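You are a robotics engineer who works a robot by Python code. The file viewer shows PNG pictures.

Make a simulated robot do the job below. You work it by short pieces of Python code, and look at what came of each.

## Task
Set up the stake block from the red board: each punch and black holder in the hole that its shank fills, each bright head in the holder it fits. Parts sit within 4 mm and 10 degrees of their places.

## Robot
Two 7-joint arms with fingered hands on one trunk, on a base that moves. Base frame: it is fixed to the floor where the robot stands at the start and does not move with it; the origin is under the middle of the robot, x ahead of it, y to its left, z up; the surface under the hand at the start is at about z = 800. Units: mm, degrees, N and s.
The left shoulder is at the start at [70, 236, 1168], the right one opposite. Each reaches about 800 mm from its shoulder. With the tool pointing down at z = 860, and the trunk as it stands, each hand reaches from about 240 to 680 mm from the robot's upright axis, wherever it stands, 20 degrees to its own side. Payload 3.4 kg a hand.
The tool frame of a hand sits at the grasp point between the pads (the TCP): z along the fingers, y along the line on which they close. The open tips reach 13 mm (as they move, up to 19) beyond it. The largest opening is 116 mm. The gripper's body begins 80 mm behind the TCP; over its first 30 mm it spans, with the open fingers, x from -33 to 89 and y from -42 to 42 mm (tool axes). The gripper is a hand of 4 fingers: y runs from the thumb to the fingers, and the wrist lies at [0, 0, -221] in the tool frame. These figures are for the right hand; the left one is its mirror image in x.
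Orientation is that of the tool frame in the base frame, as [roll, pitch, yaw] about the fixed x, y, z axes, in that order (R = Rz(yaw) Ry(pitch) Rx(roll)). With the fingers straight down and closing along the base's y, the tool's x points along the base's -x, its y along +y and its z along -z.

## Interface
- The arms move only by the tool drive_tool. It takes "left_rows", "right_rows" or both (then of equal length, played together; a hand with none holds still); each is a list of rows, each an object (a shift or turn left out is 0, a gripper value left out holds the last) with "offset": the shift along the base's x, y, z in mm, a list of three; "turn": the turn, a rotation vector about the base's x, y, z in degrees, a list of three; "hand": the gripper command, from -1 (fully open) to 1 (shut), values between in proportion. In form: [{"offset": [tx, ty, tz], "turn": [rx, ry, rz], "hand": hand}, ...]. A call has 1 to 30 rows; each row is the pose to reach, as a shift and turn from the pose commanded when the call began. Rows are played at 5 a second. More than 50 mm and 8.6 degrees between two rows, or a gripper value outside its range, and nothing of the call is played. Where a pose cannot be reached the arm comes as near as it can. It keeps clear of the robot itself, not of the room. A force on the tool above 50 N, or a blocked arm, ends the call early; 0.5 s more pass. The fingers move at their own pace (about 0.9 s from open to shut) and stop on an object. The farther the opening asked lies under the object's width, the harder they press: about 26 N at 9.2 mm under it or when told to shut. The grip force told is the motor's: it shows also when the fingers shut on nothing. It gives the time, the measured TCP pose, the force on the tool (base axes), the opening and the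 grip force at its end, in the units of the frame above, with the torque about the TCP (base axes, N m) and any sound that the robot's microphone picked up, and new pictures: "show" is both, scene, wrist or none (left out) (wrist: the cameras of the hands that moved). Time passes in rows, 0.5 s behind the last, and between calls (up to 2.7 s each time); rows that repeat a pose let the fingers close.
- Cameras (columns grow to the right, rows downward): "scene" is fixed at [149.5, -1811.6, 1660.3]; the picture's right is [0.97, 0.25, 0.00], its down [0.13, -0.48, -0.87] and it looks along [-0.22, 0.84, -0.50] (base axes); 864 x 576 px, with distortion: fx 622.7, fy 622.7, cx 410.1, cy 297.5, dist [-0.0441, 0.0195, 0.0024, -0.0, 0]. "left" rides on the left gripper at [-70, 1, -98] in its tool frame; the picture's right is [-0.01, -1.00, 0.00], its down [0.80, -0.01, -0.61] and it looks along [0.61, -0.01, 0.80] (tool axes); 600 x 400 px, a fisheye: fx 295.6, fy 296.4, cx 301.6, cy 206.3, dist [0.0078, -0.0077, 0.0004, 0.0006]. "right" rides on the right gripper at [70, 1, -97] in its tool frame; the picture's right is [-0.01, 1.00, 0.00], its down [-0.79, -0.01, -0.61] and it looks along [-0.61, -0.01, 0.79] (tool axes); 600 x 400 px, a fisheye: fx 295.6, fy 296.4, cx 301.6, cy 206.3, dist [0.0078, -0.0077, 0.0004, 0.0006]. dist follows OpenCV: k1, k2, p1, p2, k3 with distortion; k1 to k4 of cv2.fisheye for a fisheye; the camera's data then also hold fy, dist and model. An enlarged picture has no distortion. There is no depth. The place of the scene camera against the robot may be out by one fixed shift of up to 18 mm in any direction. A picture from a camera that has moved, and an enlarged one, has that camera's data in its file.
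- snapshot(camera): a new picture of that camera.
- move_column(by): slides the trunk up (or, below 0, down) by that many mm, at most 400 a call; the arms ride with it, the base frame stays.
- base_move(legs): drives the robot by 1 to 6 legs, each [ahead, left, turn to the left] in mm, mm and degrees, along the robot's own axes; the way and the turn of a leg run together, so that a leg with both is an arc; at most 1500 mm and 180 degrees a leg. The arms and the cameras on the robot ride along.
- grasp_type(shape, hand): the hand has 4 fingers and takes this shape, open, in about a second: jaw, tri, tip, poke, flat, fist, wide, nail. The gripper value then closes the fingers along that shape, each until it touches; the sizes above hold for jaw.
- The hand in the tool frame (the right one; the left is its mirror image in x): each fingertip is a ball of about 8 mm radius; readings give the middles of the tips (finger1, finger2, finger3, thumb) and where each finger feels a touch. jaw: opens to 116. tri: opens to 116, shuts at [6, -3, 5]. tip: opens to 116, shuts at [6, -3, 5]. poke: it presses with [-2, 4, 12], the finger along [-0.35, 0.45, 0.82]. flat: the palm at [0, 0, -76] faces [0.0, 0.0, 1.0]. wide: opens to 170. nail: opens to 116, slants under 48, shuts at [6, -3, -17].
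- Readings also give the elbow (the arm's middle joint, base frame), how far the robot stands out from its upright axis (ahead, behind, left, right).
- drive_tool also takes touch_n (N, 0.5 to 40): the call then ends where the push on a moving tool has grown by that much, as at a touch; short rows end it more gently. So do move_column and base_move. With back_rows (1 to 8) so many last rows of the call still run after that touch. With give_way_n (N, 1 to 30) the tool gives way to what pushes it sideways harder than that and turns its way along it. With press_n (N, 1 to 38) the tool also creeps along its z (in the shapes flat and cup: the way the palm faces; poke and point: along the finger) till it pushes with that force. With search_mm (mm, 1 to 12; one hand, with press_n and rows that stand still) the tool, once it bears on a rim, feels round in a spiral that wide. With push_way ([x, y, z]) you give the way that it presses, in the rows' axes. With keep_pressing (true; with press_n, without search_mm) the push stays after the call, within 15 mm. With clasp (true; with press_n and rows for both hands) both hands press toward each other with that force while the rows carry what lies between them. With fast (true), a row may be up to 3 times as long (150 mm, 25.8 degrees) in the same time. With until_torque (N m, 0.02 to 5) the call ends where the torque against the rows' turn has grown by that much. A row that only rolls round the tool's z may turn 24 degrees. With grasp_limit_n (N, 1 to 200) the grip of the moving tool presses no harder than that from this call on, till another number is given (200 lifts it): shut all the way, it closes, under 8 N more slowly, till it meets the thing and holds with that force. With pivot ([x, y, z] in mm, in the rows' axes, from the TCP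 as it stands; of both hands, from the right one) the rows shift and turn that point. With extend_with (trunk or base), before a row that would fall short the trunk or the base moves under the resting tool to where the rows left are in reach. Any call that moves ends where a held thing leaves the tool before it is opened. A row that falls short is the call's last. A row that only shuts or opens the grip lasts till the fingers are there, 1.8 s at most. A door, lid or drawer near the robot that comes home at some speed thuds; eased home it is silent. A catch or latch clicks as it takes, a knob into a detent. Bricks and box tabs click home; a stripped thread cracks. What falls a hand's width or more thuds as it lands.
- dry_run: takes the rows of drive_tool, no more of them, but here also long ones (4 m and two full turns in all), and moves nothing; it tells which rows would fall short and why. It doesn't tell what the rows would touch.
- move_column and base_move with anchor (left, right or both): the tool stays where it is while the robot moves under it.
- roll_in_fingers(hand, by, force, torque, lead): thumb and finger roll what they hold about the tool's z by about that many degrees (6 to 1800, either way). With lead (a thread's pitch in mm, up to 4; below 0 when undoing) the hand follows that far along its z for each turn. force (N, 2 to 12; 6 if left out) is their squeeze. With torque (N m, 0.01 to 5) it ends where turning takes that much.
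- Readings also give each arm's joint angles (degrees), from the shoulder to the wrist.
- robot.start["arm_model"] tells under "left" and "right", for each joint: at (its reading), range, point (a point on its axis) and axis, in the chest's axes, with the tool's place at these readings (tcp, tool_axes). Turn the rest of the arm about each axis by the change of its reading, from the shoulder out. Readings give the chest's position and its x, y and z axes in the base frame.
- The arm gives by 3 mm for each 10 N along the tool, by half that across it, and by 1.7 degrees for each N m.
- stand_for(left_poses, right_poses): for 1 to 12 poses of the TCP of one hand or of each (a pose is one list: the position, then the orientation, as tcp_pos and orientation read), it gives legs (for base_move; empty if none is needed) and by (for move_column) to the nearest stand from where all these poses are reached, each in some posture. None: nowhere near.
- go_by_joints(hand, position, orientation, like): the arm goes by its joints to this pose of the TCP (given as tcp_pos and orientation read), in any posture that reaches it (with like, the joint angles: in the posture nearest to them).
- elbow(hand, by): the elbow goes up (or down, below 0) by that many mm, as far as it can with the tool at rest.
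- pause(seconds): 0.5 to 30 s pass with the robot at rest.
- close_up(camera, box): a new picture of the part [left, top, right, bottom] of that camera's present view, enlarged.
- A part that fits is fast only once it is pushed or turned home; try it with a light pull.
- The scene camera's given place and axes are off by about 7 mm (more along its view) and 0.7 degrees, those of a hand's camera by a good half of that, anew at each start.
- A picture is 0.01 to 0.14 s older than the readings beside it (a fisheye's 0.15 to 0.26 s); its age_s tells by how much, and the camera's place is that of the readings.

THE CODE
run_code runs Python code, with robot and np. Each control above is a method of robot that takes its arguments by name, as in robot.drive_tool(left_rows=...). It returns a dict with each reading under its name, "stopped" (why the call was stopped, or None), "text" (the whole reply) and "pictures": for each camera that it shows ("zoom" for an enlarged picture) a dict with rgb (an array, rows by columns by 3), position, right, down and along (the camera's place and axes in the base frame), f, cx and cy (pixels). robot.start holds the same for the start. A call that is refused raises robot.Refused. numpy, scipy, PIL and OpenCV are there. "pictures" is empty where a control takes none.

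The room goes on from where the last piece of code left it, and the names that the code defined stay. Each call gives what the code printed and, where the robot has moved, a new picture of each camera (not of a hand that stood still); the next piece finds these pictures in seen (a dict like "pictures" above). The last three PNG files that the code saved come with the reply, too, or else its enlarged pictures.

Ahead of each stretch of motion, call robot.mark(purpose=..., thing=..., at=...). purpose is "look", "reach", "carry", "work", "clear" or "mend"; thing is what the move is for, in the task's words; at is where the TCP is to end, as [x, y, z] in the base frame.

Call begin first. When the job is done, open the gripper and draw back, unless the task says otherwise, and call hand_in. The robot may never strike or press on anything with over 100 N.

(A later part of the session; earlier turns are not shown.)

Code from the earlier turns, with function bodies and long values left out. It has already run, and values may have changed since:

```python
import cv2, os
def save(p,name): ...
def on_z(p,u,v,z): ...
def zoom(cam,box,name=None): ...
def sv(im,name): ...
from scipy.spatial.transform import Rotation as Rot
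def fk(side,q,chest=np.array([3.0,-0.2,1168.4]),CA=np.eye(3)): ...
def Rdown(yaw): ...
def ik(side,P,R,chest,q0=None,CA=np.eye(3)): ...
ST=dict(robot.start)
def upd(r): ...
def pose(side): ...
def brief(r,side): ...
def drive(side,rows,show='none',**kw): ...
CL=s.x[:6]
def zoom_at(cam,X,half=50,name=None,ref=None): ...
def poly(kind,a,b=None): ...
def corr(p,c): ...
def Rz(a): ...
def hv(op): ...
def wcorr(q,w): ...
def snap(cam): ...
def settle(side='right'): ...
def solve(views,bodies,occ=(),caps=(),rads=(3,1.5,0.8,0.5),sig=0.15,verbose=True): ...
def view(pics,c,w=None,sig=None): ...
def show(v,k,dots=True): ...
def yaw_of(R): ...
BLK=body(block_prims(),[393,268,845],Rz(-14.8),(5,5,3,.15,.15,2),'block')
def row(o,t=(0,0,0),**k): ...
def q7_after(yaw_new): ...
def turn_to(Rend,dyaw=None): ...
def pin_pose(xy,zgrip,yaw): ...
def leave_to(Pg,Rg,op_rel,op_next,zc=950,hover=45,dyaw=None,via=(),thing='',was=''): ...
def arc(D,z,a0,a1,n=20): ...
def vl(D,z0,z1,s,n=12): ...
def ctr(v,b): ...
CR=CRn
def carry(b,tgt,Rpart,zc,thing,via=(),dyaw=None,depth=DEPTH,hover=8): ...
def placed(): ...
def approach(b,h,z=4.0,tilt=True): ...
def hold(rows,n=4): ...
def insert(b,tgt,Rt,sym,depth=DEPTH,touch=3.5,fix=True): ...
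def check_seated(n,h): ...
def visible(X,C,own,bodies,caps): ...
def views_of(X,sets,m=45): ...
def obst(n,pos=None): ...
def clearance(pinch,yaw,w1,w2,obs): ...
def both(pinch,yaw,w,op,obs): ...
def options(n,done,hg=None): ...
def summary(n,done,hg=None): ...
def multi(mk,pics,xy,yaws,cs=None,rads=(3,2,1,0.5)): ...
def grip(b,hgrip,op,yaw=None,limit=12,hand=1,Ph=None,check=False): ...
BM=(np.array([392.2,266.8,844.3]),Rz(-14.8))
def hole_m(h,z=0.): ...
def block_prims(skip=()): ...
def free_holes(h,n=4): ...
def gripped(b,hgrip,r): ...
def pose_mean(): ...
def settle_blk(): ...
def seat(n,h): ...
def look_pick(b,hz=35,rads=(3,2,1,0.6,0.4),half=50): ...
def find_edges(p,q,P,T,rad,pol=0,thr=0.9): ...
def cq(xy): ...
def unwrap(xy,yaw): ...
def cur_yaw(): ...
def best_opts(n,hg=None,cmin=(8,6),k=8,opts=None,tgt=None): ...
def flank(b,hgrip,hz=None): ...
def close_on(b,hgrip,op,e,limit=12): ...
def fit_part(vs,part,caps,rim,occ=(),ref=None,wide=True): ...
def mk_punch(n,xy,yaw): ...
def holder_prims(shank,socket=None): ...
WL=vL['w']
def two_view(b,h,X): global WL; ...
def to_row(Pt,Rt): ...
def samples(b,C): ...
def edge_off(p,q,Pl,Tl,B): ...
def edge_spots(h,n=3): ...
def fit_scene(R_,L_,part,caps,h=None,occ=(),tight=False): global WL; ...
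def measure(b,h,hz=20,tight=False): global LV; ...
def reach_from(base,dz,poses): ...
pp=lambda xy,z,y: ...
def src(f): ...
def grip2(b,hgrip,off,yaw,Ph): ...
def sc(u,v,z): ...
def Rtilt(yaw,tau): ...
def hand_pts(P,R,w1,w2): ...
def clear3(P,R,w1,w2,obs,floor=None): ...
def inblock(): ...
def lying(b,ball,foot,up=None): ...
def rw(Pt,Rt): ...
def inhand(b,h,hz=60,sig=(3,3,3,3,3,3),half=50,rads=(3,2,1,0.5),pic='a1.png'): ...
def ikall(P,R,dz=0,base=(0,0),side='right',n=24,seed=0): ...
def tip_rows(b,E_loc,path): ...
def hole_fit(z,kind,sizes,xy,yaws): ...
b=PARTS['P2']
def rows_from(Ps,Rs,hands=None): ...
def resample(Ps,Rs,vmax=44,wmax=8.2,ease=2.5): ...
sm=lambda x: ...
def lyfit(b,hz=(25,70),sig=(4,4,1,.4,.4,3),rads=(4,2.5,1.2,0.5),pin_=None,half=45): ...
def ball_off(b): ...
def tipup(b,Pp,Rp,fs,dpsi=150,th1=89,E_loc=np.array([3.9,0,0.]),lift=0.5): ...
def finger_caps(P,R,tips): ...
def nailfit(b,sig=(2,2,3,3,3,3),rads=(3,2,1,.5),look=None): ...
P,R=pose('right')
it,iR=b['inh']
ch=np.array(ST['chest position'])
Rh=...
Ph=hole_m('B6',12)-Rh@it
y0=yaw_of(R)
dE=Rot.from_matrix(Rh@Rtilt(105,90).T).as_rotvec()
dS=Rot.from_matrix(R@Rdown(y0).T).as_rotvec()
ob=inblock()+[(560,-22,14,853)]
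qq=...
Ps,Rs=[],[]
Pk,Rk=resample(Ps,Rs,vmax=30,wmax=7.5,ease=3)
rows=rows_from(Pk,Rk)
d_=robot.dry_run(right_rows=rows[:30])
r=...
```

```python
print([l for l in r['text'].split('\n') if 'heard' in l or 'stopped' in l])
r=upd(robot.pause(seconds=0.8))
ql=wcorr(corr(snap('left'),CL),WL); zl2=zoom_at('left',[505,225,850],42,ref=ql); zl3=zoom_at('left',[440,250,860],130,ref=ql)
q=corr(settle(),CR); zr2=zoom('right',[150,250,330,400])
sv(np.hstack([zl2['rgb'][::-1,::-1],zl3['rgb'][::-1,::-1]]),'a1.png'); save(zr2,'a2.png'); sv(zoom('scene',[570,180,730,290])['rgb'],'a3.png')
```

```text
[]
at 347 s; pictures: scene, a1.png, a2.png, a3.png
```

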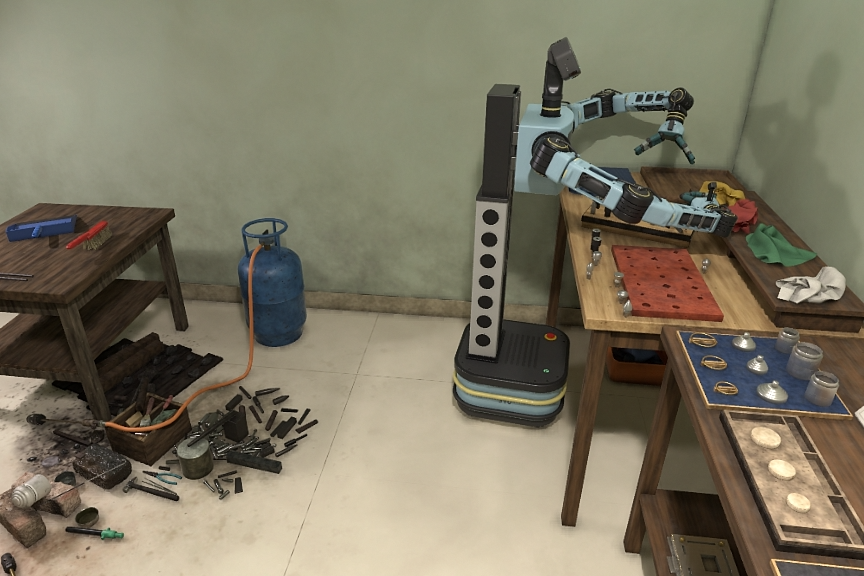

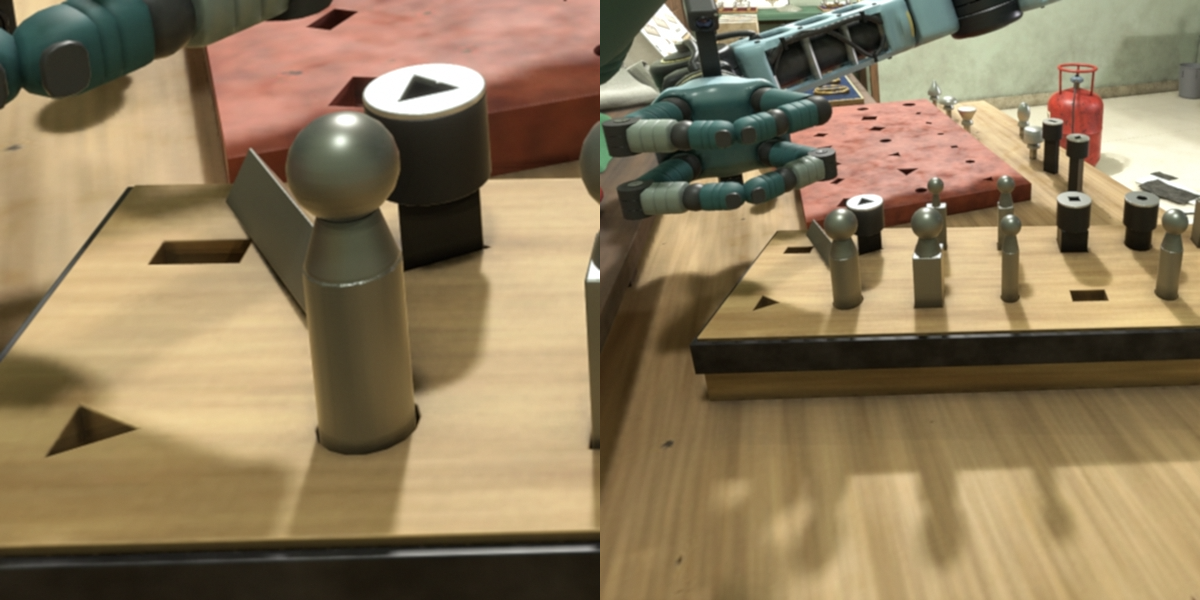

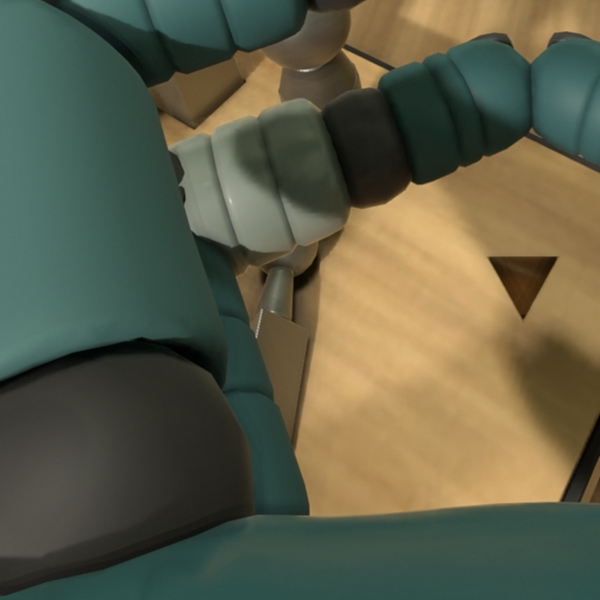

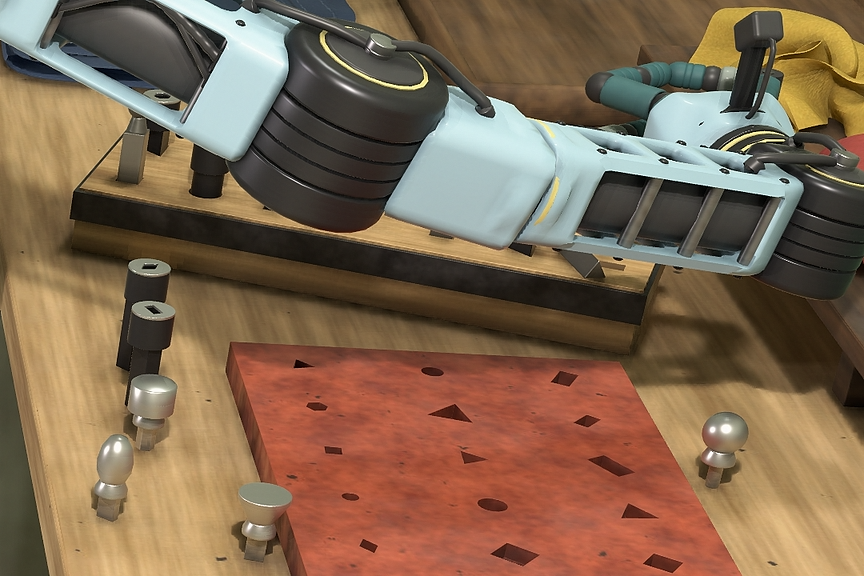

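```python
b['inh']=None
ql=wcorr(corr(snap('left'),CL),WL); L_=[zl2]+[zoom_at('left',(hole_m('A%d'%k)+hole_m('B%d'%k))/2,55,ref=ql) for k in(1,3,5)]+[zoom_at('left',hole_m('B6'),40,ref=ql)]
BLK['t'],BLK['R']=BM[0].copy(),BM[1].copy(); B=dict(BLK); B['prims']=block_prims(); B['sig']=np.array([.01,.01,.01,.001,.001,.001]); vL=view(L_,CL,WL,(4,4,4,.4,.4,.4))
solve([vL],[B],occ=placed(),rads=(6,4,2,1,.5)); WL=vL['w']; print(WL); vL['sig']=None
qz=vL['q'][0]; apex=on_z(qz,599-250,599-149,844.3+11.7); c1=on_z(qz,599-227,599-201,844.3); print('apex',apex,'corner',c1)
qr2=corr(zr2,CR); print('shoulder apex',on_z(qr2,262,308,844.3+13.7),'corner',on_z(qr2,309,327,846.3),'B6 tip',on_z(qr2,523,319,844.3),hole_m('B6')+BM[1]@np.r_[poly('tri',15.23)[2],0])
S=on_z(qr2,262,308,844.3+13.7)+hole_m('B6')+BM[1]@np.r_[poly('tri',15.23)[2],0]-on_z(qr2,523,319,844.3)
u=(S-apex); u[2]=0; u/=np.linalg.norm(u); F=np.r_[apex[:2],848.2]; lying(b,F+77.5*u+[0,0,2.6],F,up=180); b['sig']=np.array([2,2,.3,.3,.3,2]); b['piv']=0
solve([vL],[b],occ=placed(),rads=(2,1,.5)); print(b['t'],b['R'][:,2],'block frame foot',BM[1].T@(b['t']-BM[0]),'ball',BM[1].T@(b['t']+77.5*b['R'][:,2]-BM[0])); sv(show(vL,0)[::-1,::-1],'a1.png')
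```

```text
v0/block n152 med0.04 in100%
[-1.82 -0.03  0.18  0.27 -0.   -0.18]
apex [518.87 175.7  856.  ] corner [524.86 176.73 844.3 ]
shoulder apex [500.72 232.36 858.  ] corner [506.67 235.51 846.3 ] B6 tip [547.93 249.13 844.3 ] [547.46 250.01 844.3 ]
v0/part n70 med0.03 in100%
[518.89 174.56 848.22] [-0.27  0.96  0.03] block frame foot [146.04 -56.81   3.92] ball [106.52   9.8    6.51]
at 347 s; pictures: a1.png
```

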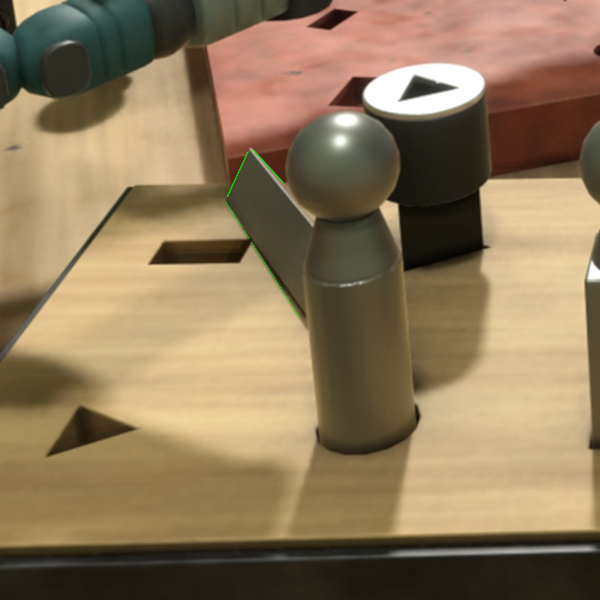

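```python
u=b['R'][:,2]; az=np.degrees(np.arctan2(u[1],u[0])); Rg=Rdown(az-180); X=b['t']+u*(17.5-19); Ph=np.r_[X[:2],844.3-8+36]
settle(); P,R=pose('right'); ch=np.array(ST['chest position']); q0=np.array(ST['right_joint angles'])
q1,e=ik('right',Ph,Rg,ch,np.array([85,35,-90,70,-90,90,45.])); print(q1.round(),e)
Ps,Rs=[],[]
for s in np.linspace(0,1,100):
    w=sm(s/0.9); T=fk('right',q0+(q1-q0)*w,ch)[1]; Rs.append(T if s>0 else R)
    Ps.append(np.r_[P[:2]+(Ph[:2]-P[:2])*sm(s/0.75),np.interp(s,[0,.15,.55,.85,1],[P[2],955,950,905,Ph[2]])])
Pk,Rk=resample(Ps,Rs,vmax=30); hands=[hv(24*min(1,k/10)) for k in range(len(Pk))]
def clearN(P,R,w,obs):
    caps=finger_caps(P,R,[(19,w,-17),(-19,w,-17),(-19,-w,-17),(19,-w,-17)]); X=np.vstack([a+np.linspace(0,1,12)[:,None]*(b_-a) for a,b_,r in caps]); rr=np.concatenate([np.full(12,r) if r>10 else np.linspace(8.3,10.5,12) for a,b_,r in caps])
    return min((np.hypot(np.maximum(np.hypot(X[:,0]-x,X[:,1]-y)-r,0),np.maximum(X[:,2]-zt,0))-rr).min() for x,y,r,zt in obs)
print([int(clearN(p,r_,20,inblock())) for p,r_ in zip(Pk,Rk)],clearN(Ph-[0,0,36],Rg,20,inblock()))
rows=rows_from(Pk,Rk,hands); d_=robot.dry_run(right_rows=rows[:30]); print(len(rows),d_['text'][:150])
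if 'every row' in d_['text']:
    robot.mark(purpose='mend',thing='triangular punch that fell',at=[float(Ph[0]),float(Ph[1]),836.])
    r=drive('right',hold(rows)); d=lyfit(b,sig=(4,4,1,.3,.3,2),rads=(4,2.5,1.2,.5))
```

```text
[ 88.  29. -89.  87. -91.  90.  42.] 0.0006399860890387455
[26, 32, 36, 38, 42, 49, 56, 64, 69, 71, 72, 73, 75, 77, 80, 83, 84, 81, 77, 71, 64, 56, 47, 33, 15, 9] 6.882169645443302
26 right hand would fall short: row 25 (row 25: joint 3, 6 at its end (1 is at the shoulder); short by 18.0 mm and 307.0 degrees; another posture of the
at 347 s; pictures: scene
```

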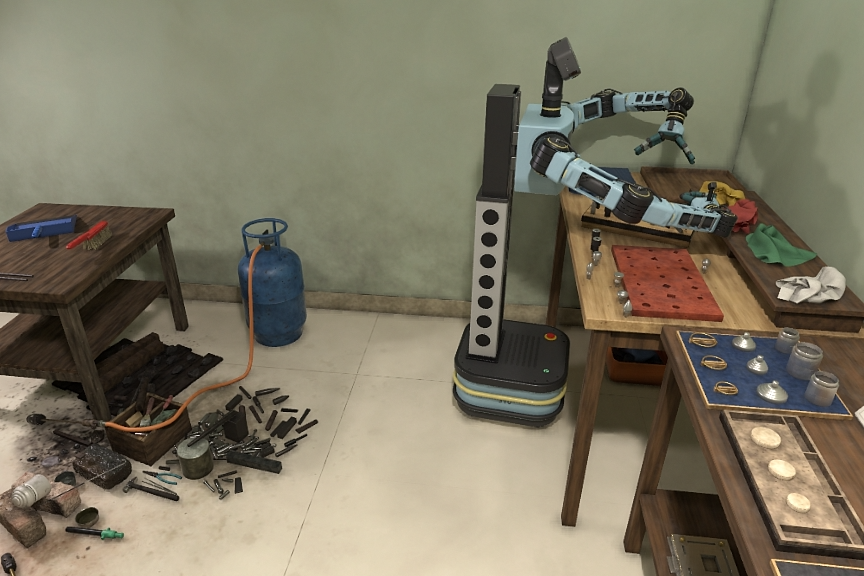

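```python
def rows_from(Ps,Rs,hands=None):
    P,R=pose('right'); rows=[]; last=np.zeros(3)
    for k,(p,r_) in enumerate(zip(Ps,Rs)):
        rv=Rot.from_matrix(r_@R.T).as_rotvec(degrees=True); a=np.linalg.norm(rv)
        if a>1e-6:
            alt=-rv/a*(360-a)
            if np.linalg.norm(alt-last)<np.linalg.norm(rv-last): rv=alt
        last=rv; rows.append(row(p-P,rv,**({} if hands is None else {'hand':float(hands[k])})))
    return rows
rows=rows_from(Pk,Rk,hands); d_=robot.dry_run(right_rows=rows[:30]); print(len(rows),d_['text'][:150],np.abs(np.diff([r_['turn'] for r_ in rows],axis=0)).max())
if 'every row' in d_['text']:
    robot.mark(purpose='mend',thing='triangular punch that fell',at=[float(Ph[0]),float(Ph[1]),836.])
    r=drive('right',hold(rows)); d=lyfit(b,sig=(4,4,1,.3,.3,2),rads=(4,2.5,1.2,.5))
```

```text
26 every row is in reach
right fingertips at the last pose, as now bent (base frame): [[518.0, 155.0, 890.0], [507.0, 191.0, 891.0], [520.0, 195.0, 891.0 8.405422401460171
t 353.5 stop None | pos [518.7, 175.1, 874.8] ori [-179.9, -0.3, -73.9] F [0.3, -0.2, -0.4] open 23.7 gf 0.1 q [95.1, 29.1, -96.9, 88.5, -85.8, 85.6, 42.7]
v0/part n159 med0.07 in92%
ball [495.67 248.37 850.28] axis [-0.3   0.95  0.03] ball-pinch world [-16.17  56.49 -17.18] tool [-58.83  -0.35  16.96] [0.08 0.25 0.2  0.15 0.16 0.04]
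at 354 s; pictures: scene, right, a1.png
```

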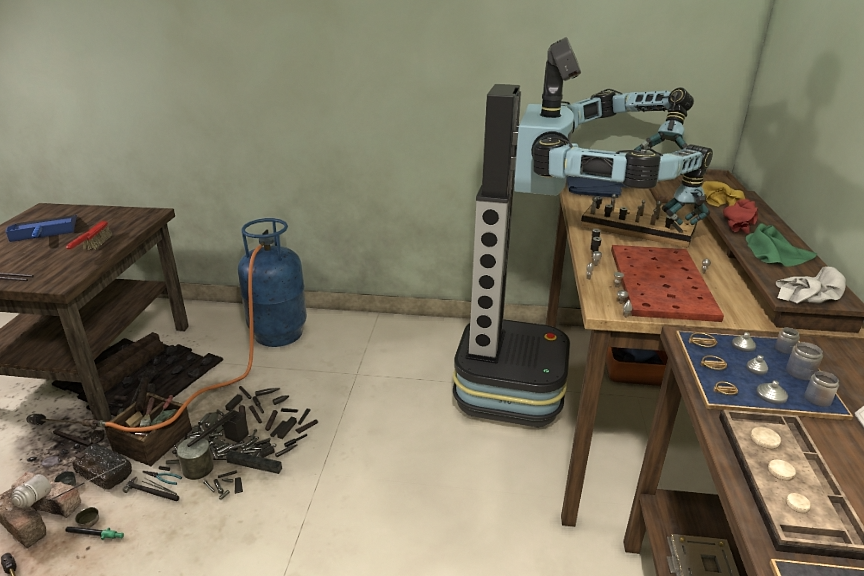

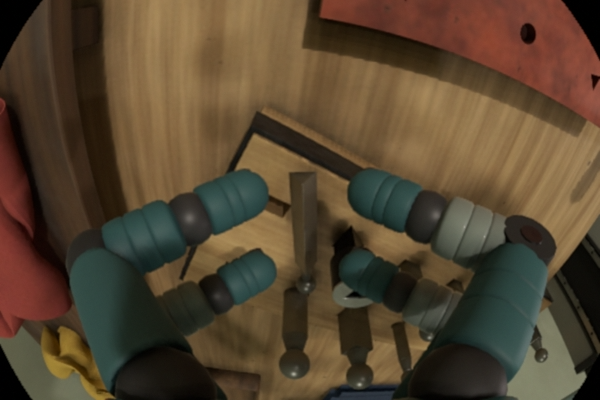

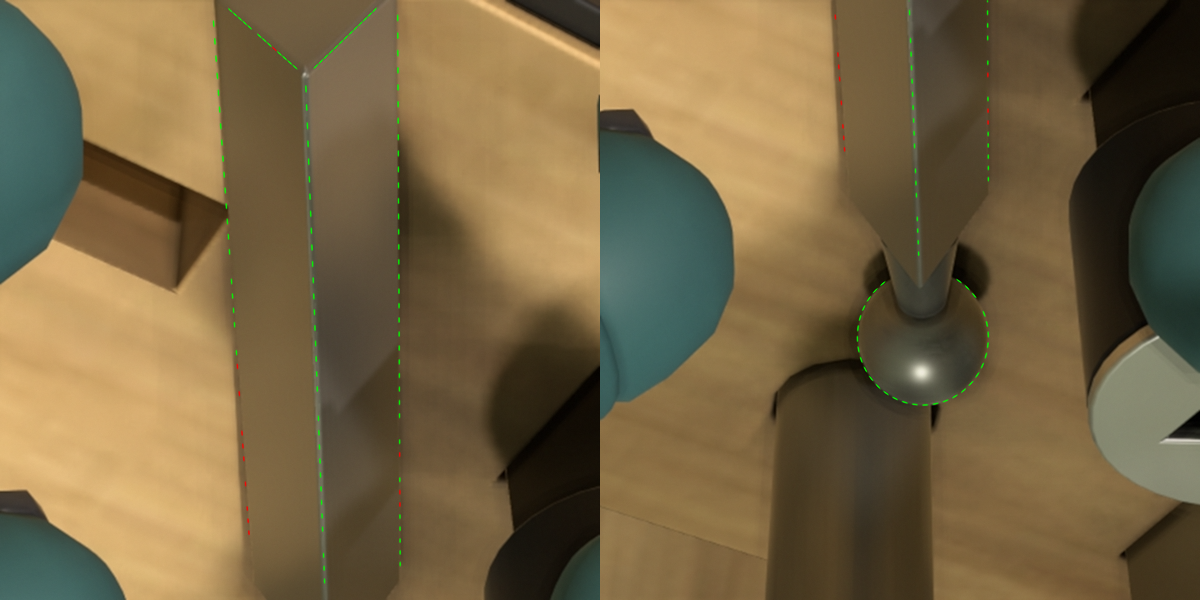

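```python
P,R=pose('right'); u=b['R'][:,2]; az=np.degrees(np.arctan2(u[1],u[0])); Rg=Rdown(az-180); X=b['t']+u*(15-19); Pg=np.r_[X[:2],b['t'][2]-3.9-8+4.5]
o=Pg-P; t=Rot.from_matrix(Rg@R.T).as_rotvec(degrees=True); print(o,t)
rows=[row(o*[.5,.5,.2],t*.5),row(o*[1,1,.5],t),row(o*[1,1,.8],t),row(o*[1,1,.95],t)]+[row(o,t)]*3
r=drive('right',rows); d=lyfit(b,sig=(3,3,2,.4,.4,1),rads=(3,2,1,.5),hz=(10,70)); print(r['right_fingertips'],r.get('right_touch'))
P,R=pose('right'); print('h=15 in tool',R.T@(b['t']+b['R'][:,2]*15-P),'axis in tool',R.T@b['R'][:,2])
```

```text
[  3.03  -3.18 -31.37] [0.12 0.38 1.08]
t 355.0 stop None | pos [521.3, 171.3, 841.2] ori [179.6, 0.3, -72.9] F [0.5, 0.8, 0.5] open 23.7 gf 0.0 q [91.9, 28.9, -98.3, 86.7, -87.6, 82.7, 40.5]
v0/part n176 med0.05 in98%
ball [496.29 247.81 849.36] axis [-0.3   0.95  0.03] ball-pinch world [-19.67  60.93  12.93] tool [-64.07   0.86 -12.69] [0.09 0.27 0.15 0.11 0.15 0.03]
[[19.3, 19.8, -17.6], [-20.3, 19.9, -16.7], [-19.5, -19.8, -16.7], [19.7, -20.1, -17.2]] None
h=15 in tool [-20.39   0.47  -6.52] axis in tool [-1.    0.01 -0.03]
at 355 s; pictures: scene, right, a1.png
```

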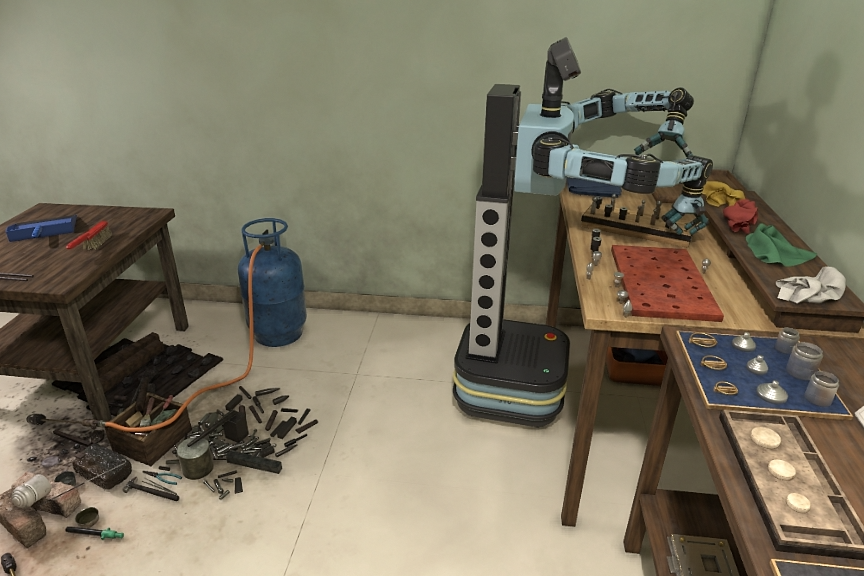

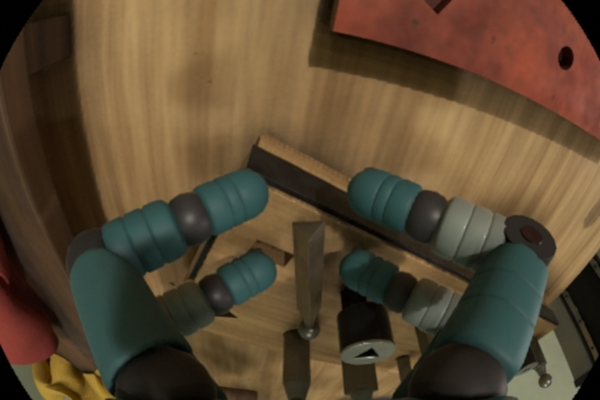

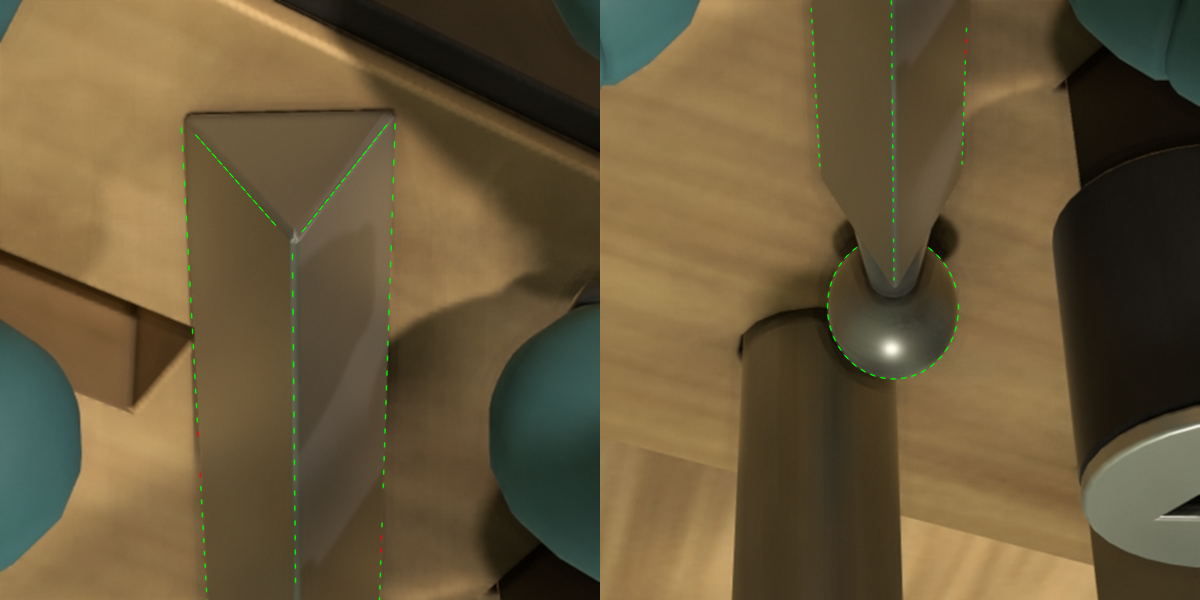

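```python
P,R=pose('right'); o=R@np.array([-1.2,0.4,0])
r=drive('right',[row(o+[0,0,-1.5]),row(o+[0,0,-3])]+[row(o+[0,0,-3])]*4,press_n=3); print(r['right_fingertips'],r.get('right_touch'))
if r.get('right_touch'):
    r=drive('right',[row([0,0,0],hand=1)]*5,press_n=3,grasp_limit_n=7); print(r['right_fingertips'],r.get('right_touch'))
d=lyfit(b,sig=(3,3,2,1,1,2),rads=(3,2,1,.5),hz=(10,70)); P,R=pose('right'); print('h=15 in tool',R.T@(b['t']+b['R'][:,2]*15-P),'axes in tool',R.T@b['R'])
```

```text
t 356.4 stop None | pos [521.2, 171.3, 835.3] ori [179.6, 0.3, -73.1] F [-0.5, -0.3, 3.6] open 24.1 gf 0.0 q [91.2, 28.8, -98.5, 86.7, -88.1, 82.1, 40.6]
[[19.3, 19.8, -17.6], [-20.3, 19.9, -16.7], [-18.9, -19.1, -18.7], [19.7, -20.1, -17.2]] [None, [-17.9, 17.9, -8.2], [-14.2, -17.0, -8.7], [13.7, -19.3, -9.1]]
t 358.1 stop None | pos [521.3, 171.8, 835.2] ori [179.6, 0.3, -73.0] F [0.1, 0.4, 2.0] open 0.1 gf 5.2 q [91.3, 28.8, -98.5, 86.6, -88.1, 82.1, 40.6]
[[19.3, 7.2, -18.1], [-19.2, 9.1, -18.2], [-18.4, -9.9, -17.8], [19.1, -5.7, -18.6]] [None, [-17.9, 3.4, -13.3], [-15.4, -5.4, -11.4], None]
v0/part n135 med0.06 in94%
ball [497.11 250.27 850.01] axis [-0.3   0.95  0.03] ball-pinch world [-18.77  59.88  19.73] tool [-62.86   0.31 -19.39] [0.12 0.35 0.18 0.14 0.18 0.03]
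h=15 in tool [-19.18  -0.22 -13.47] axes in tool [[-0.02  0.01 -1.  ]
 [ 0.02  1.    0.01]
 [ 1.   -0.02 -0.02]]
at 358 s; pictures: scene, right, a1.png
```

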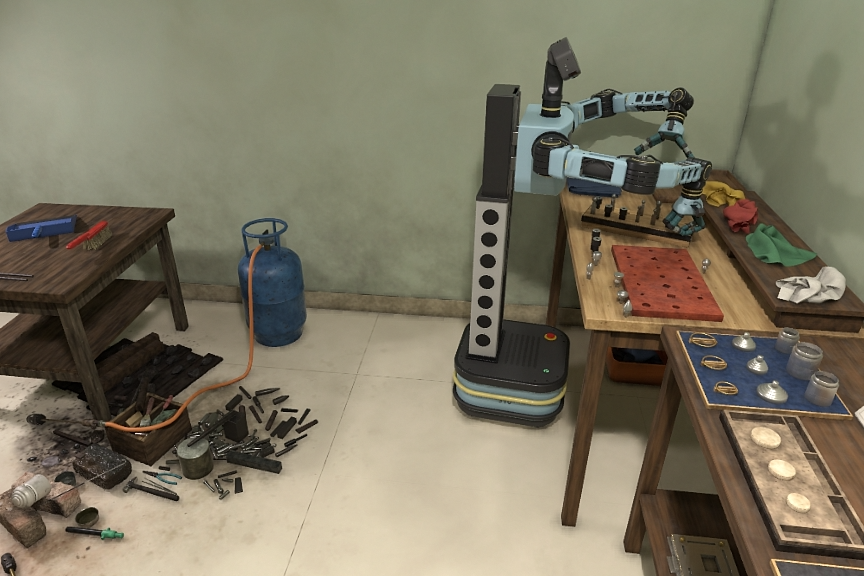

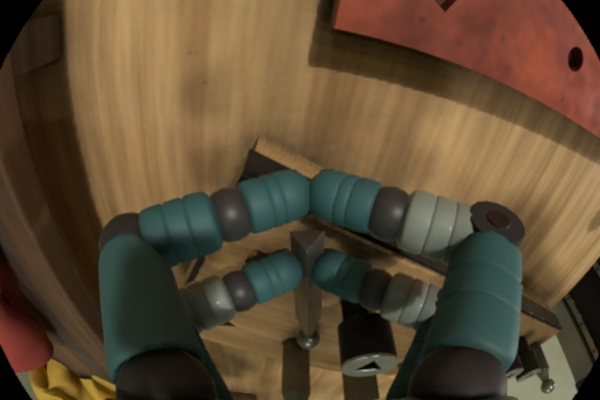

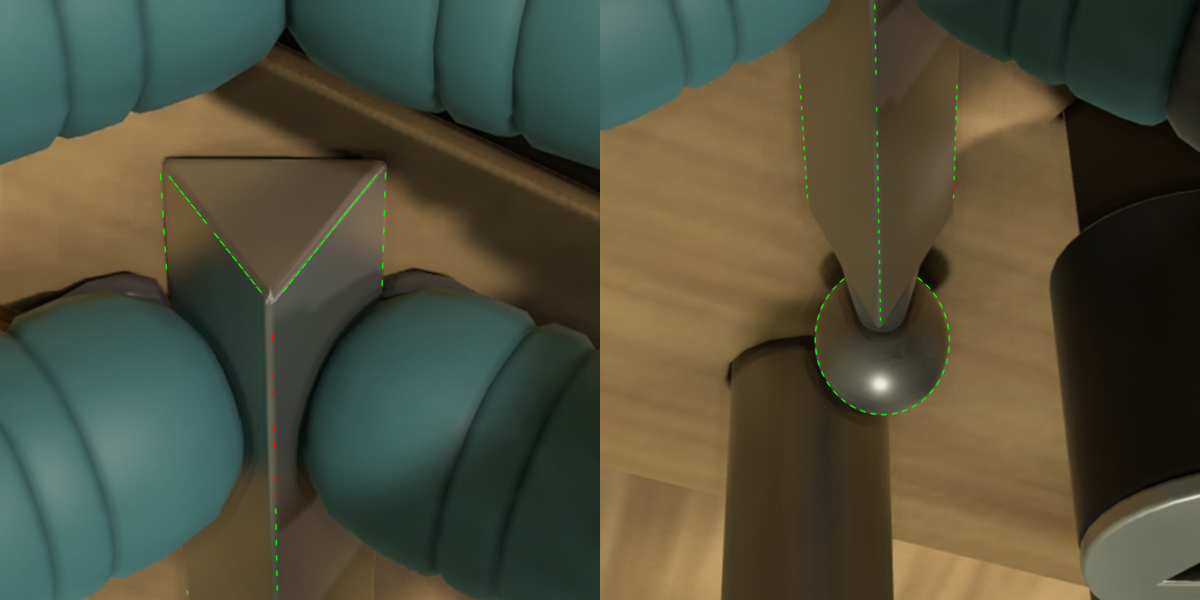

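```python
P,R=pose('right'); b['inh']=(R.T@(b['t']-P),R.T@b['R'])
r=drive('right',hold([row([0,0,2.5]),row([0,0,5.5])],5)); print(r['right_fingertips'],r.get('right_touch'))
def nailfit2(b,hz=(10,70),h=15):
    settle(); P,R=pose('right'); b['t'],b['R']=P+R@b['inh'][0],R@b['inh'][1]; d=lyfit(b,sig=(2,2,3,3,3,3),rads=(4,2.5,1.2,.5),hz=hz); b['inh']=(R.T@(b['t']-P),R.T@b['R'])
    print('grip point in tool',R.T@(b['t']+b['R'][:,2]*h-P),'axis in tool',np.degrees(b['inh'][1][1:,2]),'roll',np.degrees(b['inh'][1][1,0]),'foot',b['t'])
    X=b['t']+b['R'][:,2]*35; ql=wcorr(corr(snap('left'),CL),WL); z1=zoom_at('left',X,34,ref=ql); z2=zoom_at('scene',X+[12,5,0],16)
    sv(np.hstack([z1['rgb'][::-1,::-1],cv2.resize(z2['rgb'],(900,600))]),'a2.png')
nailfit2(b)
```

```text
t 359.7 stop None | pos [520.8, 172.2, 839.2] ori [179.6, 0.3, -73.0] F [-0.4, -0.2, 0.5] open 0.1 gf 4.9 q [91.6, 28.8, -98.3, 86.7, -87.9, 82.6, 40.7]
[[19.3, 7.2, -18.1], [-19.2, 9.1, -18.2], [-18.9, -8.9, -17.9], [19.1, -5.7, -18.6]] [None, [-20.4, 5.1, -12.0], [-19.1, -4.0, -13.8], None]
v0/part n127 med0.06 in90%
ball [498.38 249.42 851.02] axis [-0.28  0.96 -0.01] ball-pinch world [-17.35  60.79  16.21] tool [-63.24  -1.31 -16.06] [0.12 0.38 0.2  0.14 0.2  0.03]
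grip point in tool [-19.55  -0.37 -12.62] axis in tool [-0.86  0.97] roll 7.364666870684663 foot [520.18 175.05 852.15]
at 360 s; pictures: scene, right, a1.png, a2.png
```

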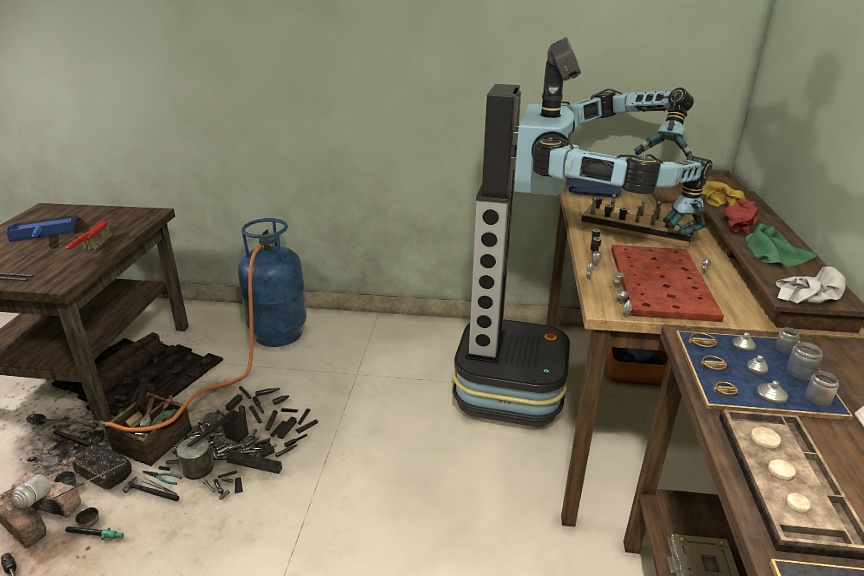

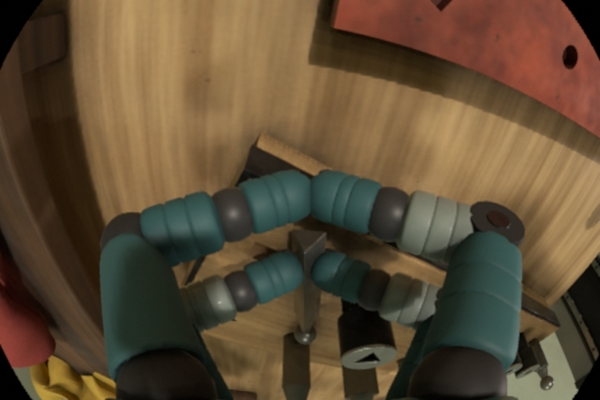

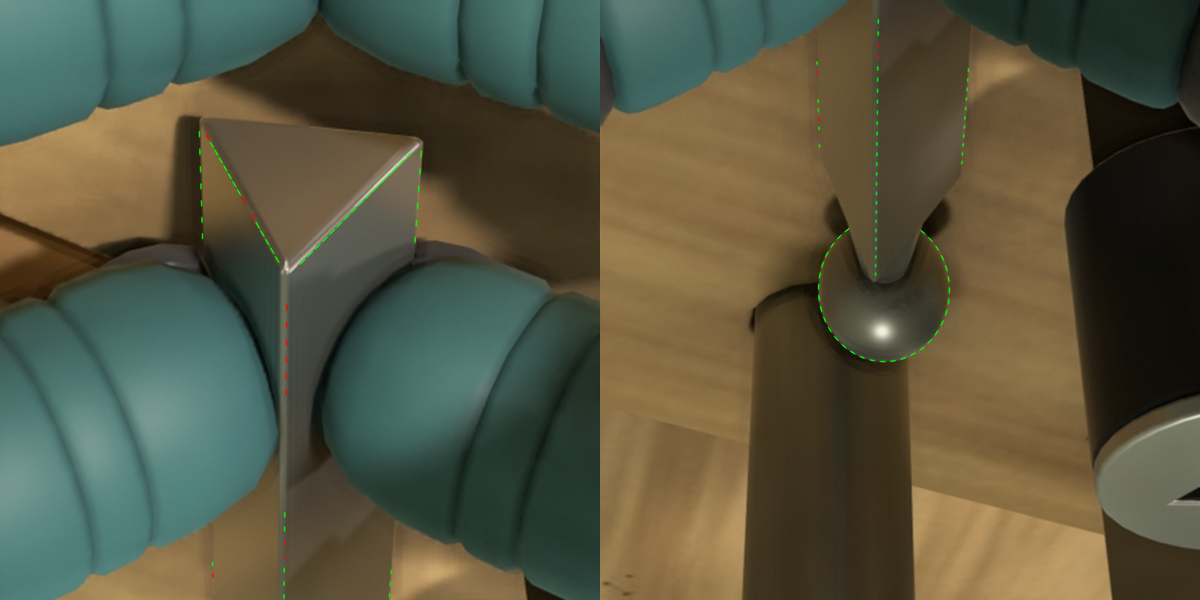

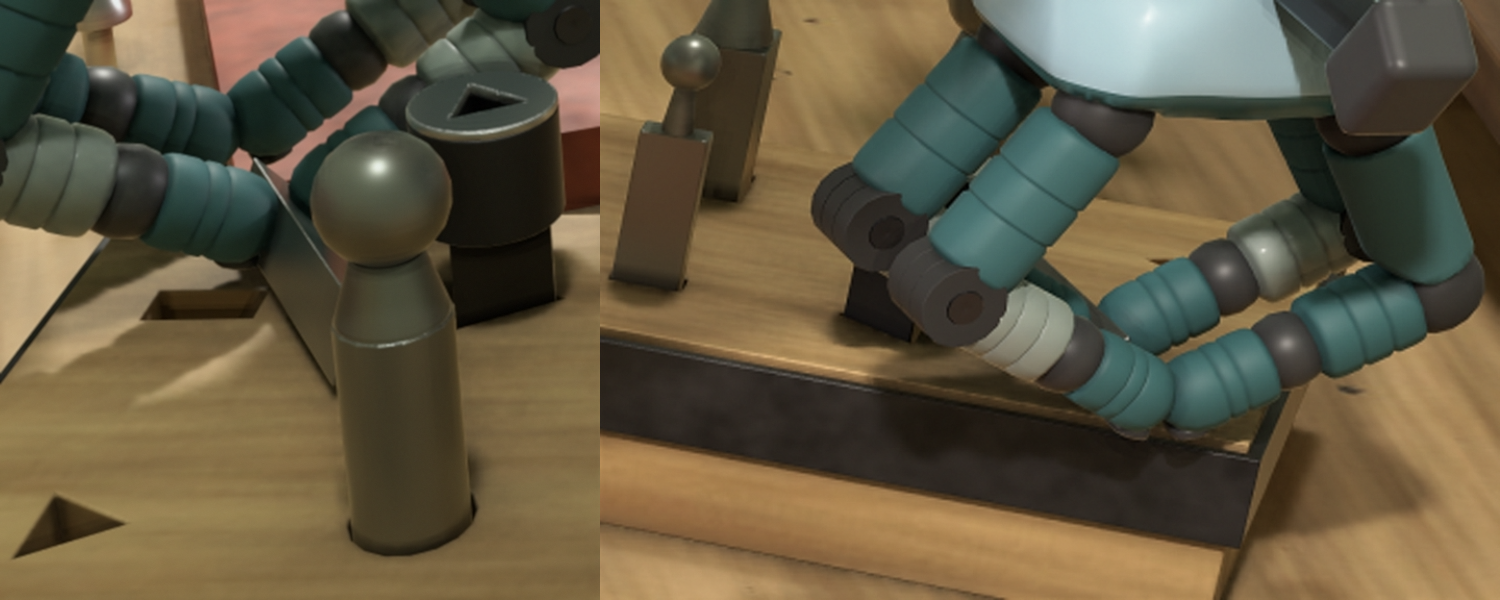

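```python
z0=zoom('right',[270,215,350,295])
r=upd(robot.pause(seconds=3)); brief(r,'right'); print(r['right_fingertips'],r.get('right_touch'))
z1=zoom('right',[270,215,350,295])
nailfit2(b); sv(np.hstack([z0['rgb'],z1['rgb']]),'a1.png')
```

```text
t 362.7 stop None | pos [520.8, 172.2, 839.1] ori [179.6, 0.3, -73.0] F [0.1, -0.2, -0.2] open 0.1 gf 4.7 q [91.6, 28.8, -98.3, 86.7, -87.9, 82.6, 40.7]
[[19.3, 7.2, -18.1], [-19.2, 9.1, -18.2], [-18.9, -8.9, -17.9], [19.1, -5.7, -18.6]] [None, [-20.3, 4.9, -11.5], [-19.3, -4.2, -13.6], None]
v0/part n125 med0.06 in91%
ball [498.38 249.48 850.99] axis [-0.28  0.96 -0.01] ball-pinch world [-17.35  60.84  16.17] tool [-63.29  -1.32 -16.02] [0.12 0.38 0.2  0.14 0.2  0.03]
grip point in tool [-19.61  -0.37 -12.57] axis in tool [-0.88  0.96] roll 7.3810734008357555 foot [520.16 175.11 852.11]
at 363 s; pictures: scene, a2.png, a1.png
```

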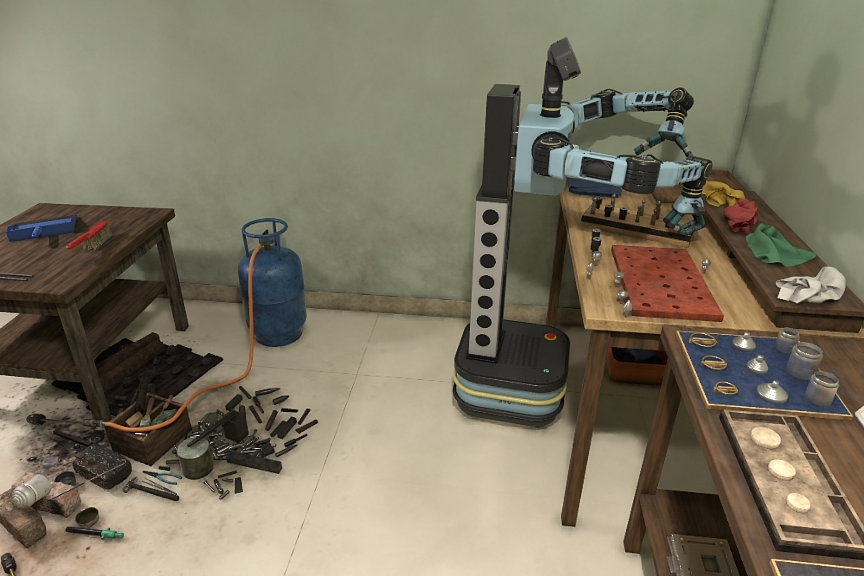

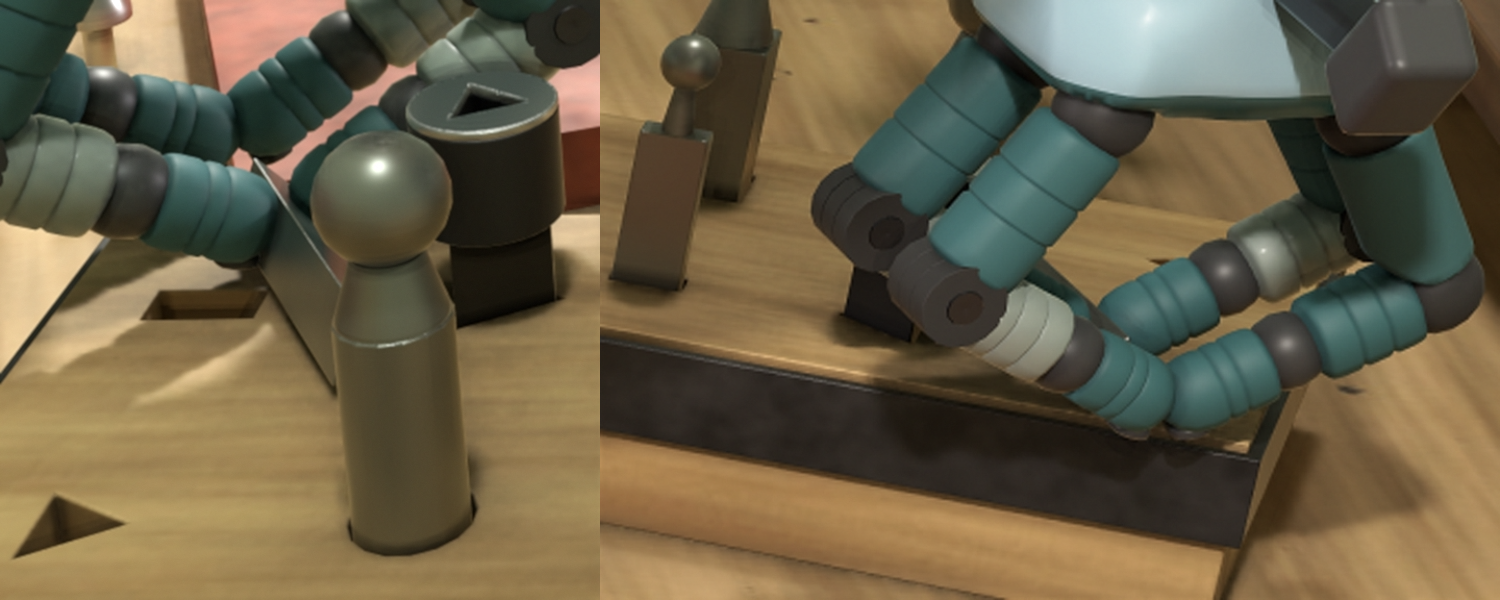

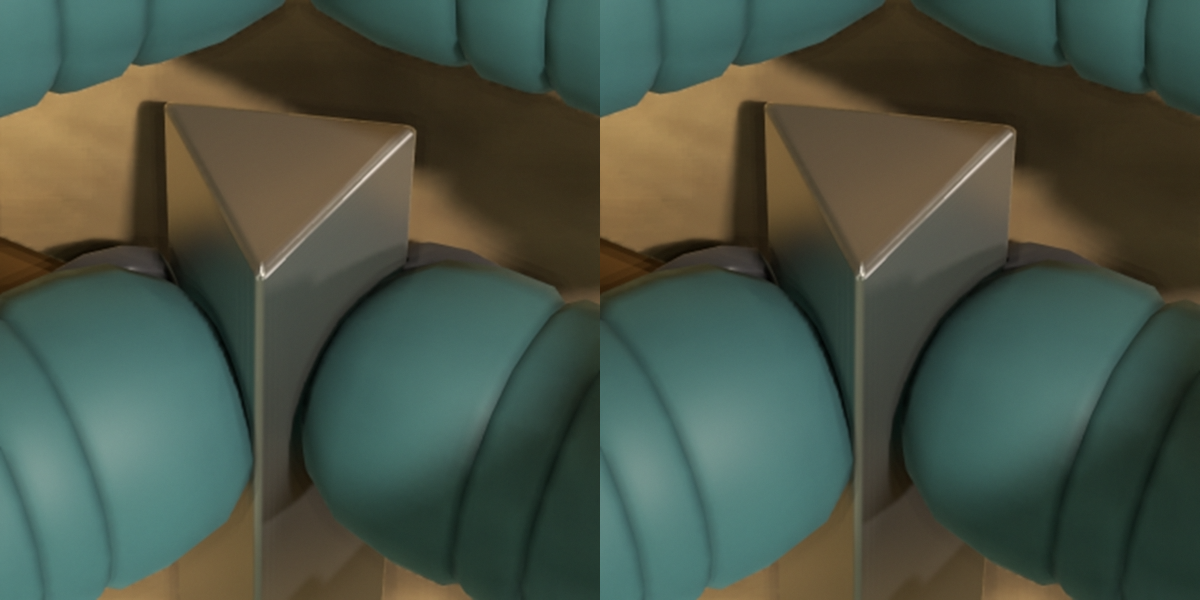

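```python
u=b['R'][:,2].copy(); u[2]=0; u/=np.linalg.norm(u)
rows=[row(-u*s+[0,0,-z]) for s,z in((3,0),(9,.3),(16,.8),(23,1.4),(29,2),(33,2.3),(33,2.3))]
r=drive('right',rows); r=upd(robot.drive_tool(right_rows=[row([0,0,0],hand=hv(22))]))
rows=[row(u*s+[0,0,z]) for s,z in((4,2),(12,3),(21,3),(29,2),(33,1))]
r=drive('right',hold(rows,3)); print(r['right_fingertips'],r.get('right_touch'))
F=np.r_[b['t'][:2]-33*u[:2],847.2]; b['inh']=None; lying(b,F+77.5*u+[0,0,3.6],F,up=180)
d=lyfit(b,sig=(4,4,1.5,2,2,3),rads=(4,2.5,1.2,.5),hz=(10,70)); P,R=pose('right'); print('h=48 in tool',R.T@(b['t']+b['R'][:,2]*48-P),'axes in tool',R.T@b['R'])
```

```text
t 364.5 stop None | pos [530.2, 140.3, 838.6] ori [179.6, 0.4, -73.0] F [-0.3, 0.2, 0.3] open 0.1 gf 5.1 q [91.4, 32.9, -98.4, 86.6, -88.0, 82.5, 36.5]
t 367.2 stop None | pos [521.6, 172.0, 837.5] ori [179.7, 0.4, -73.0] F [1.2, -0.3, 0.6] open 22.0 gf 0.0 q [91.2, 29.0, -98.0, 86.8, -88.2, 82.6, 40.6]
[[18.4, 19.2, -17.2], [-19.4, 18.6, -18.4], [-19.2, -19.1, -17.8], [19.6, -19.2, -17.7]] None
v0/part n160 med0.03 in98%
ball [504.76 216.33 850.8 ] axis [-0.29  0.95  0.05] ball-pinch world [-10.22  27.91  17.36] tool [-29.77   1.56 -17.2 ] [0.06 0.16 0.12 0.15 0.16 0.03]
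h=48 in tool [-19.11   1.64 -11.26] axes in tool [[-0.05 -0.   -1.  ]
 [-0.02  1.   -0.  ]
 [ 1.    0.02 -0.05]]
at 367 s; pictures: scene, right, a1.png
```

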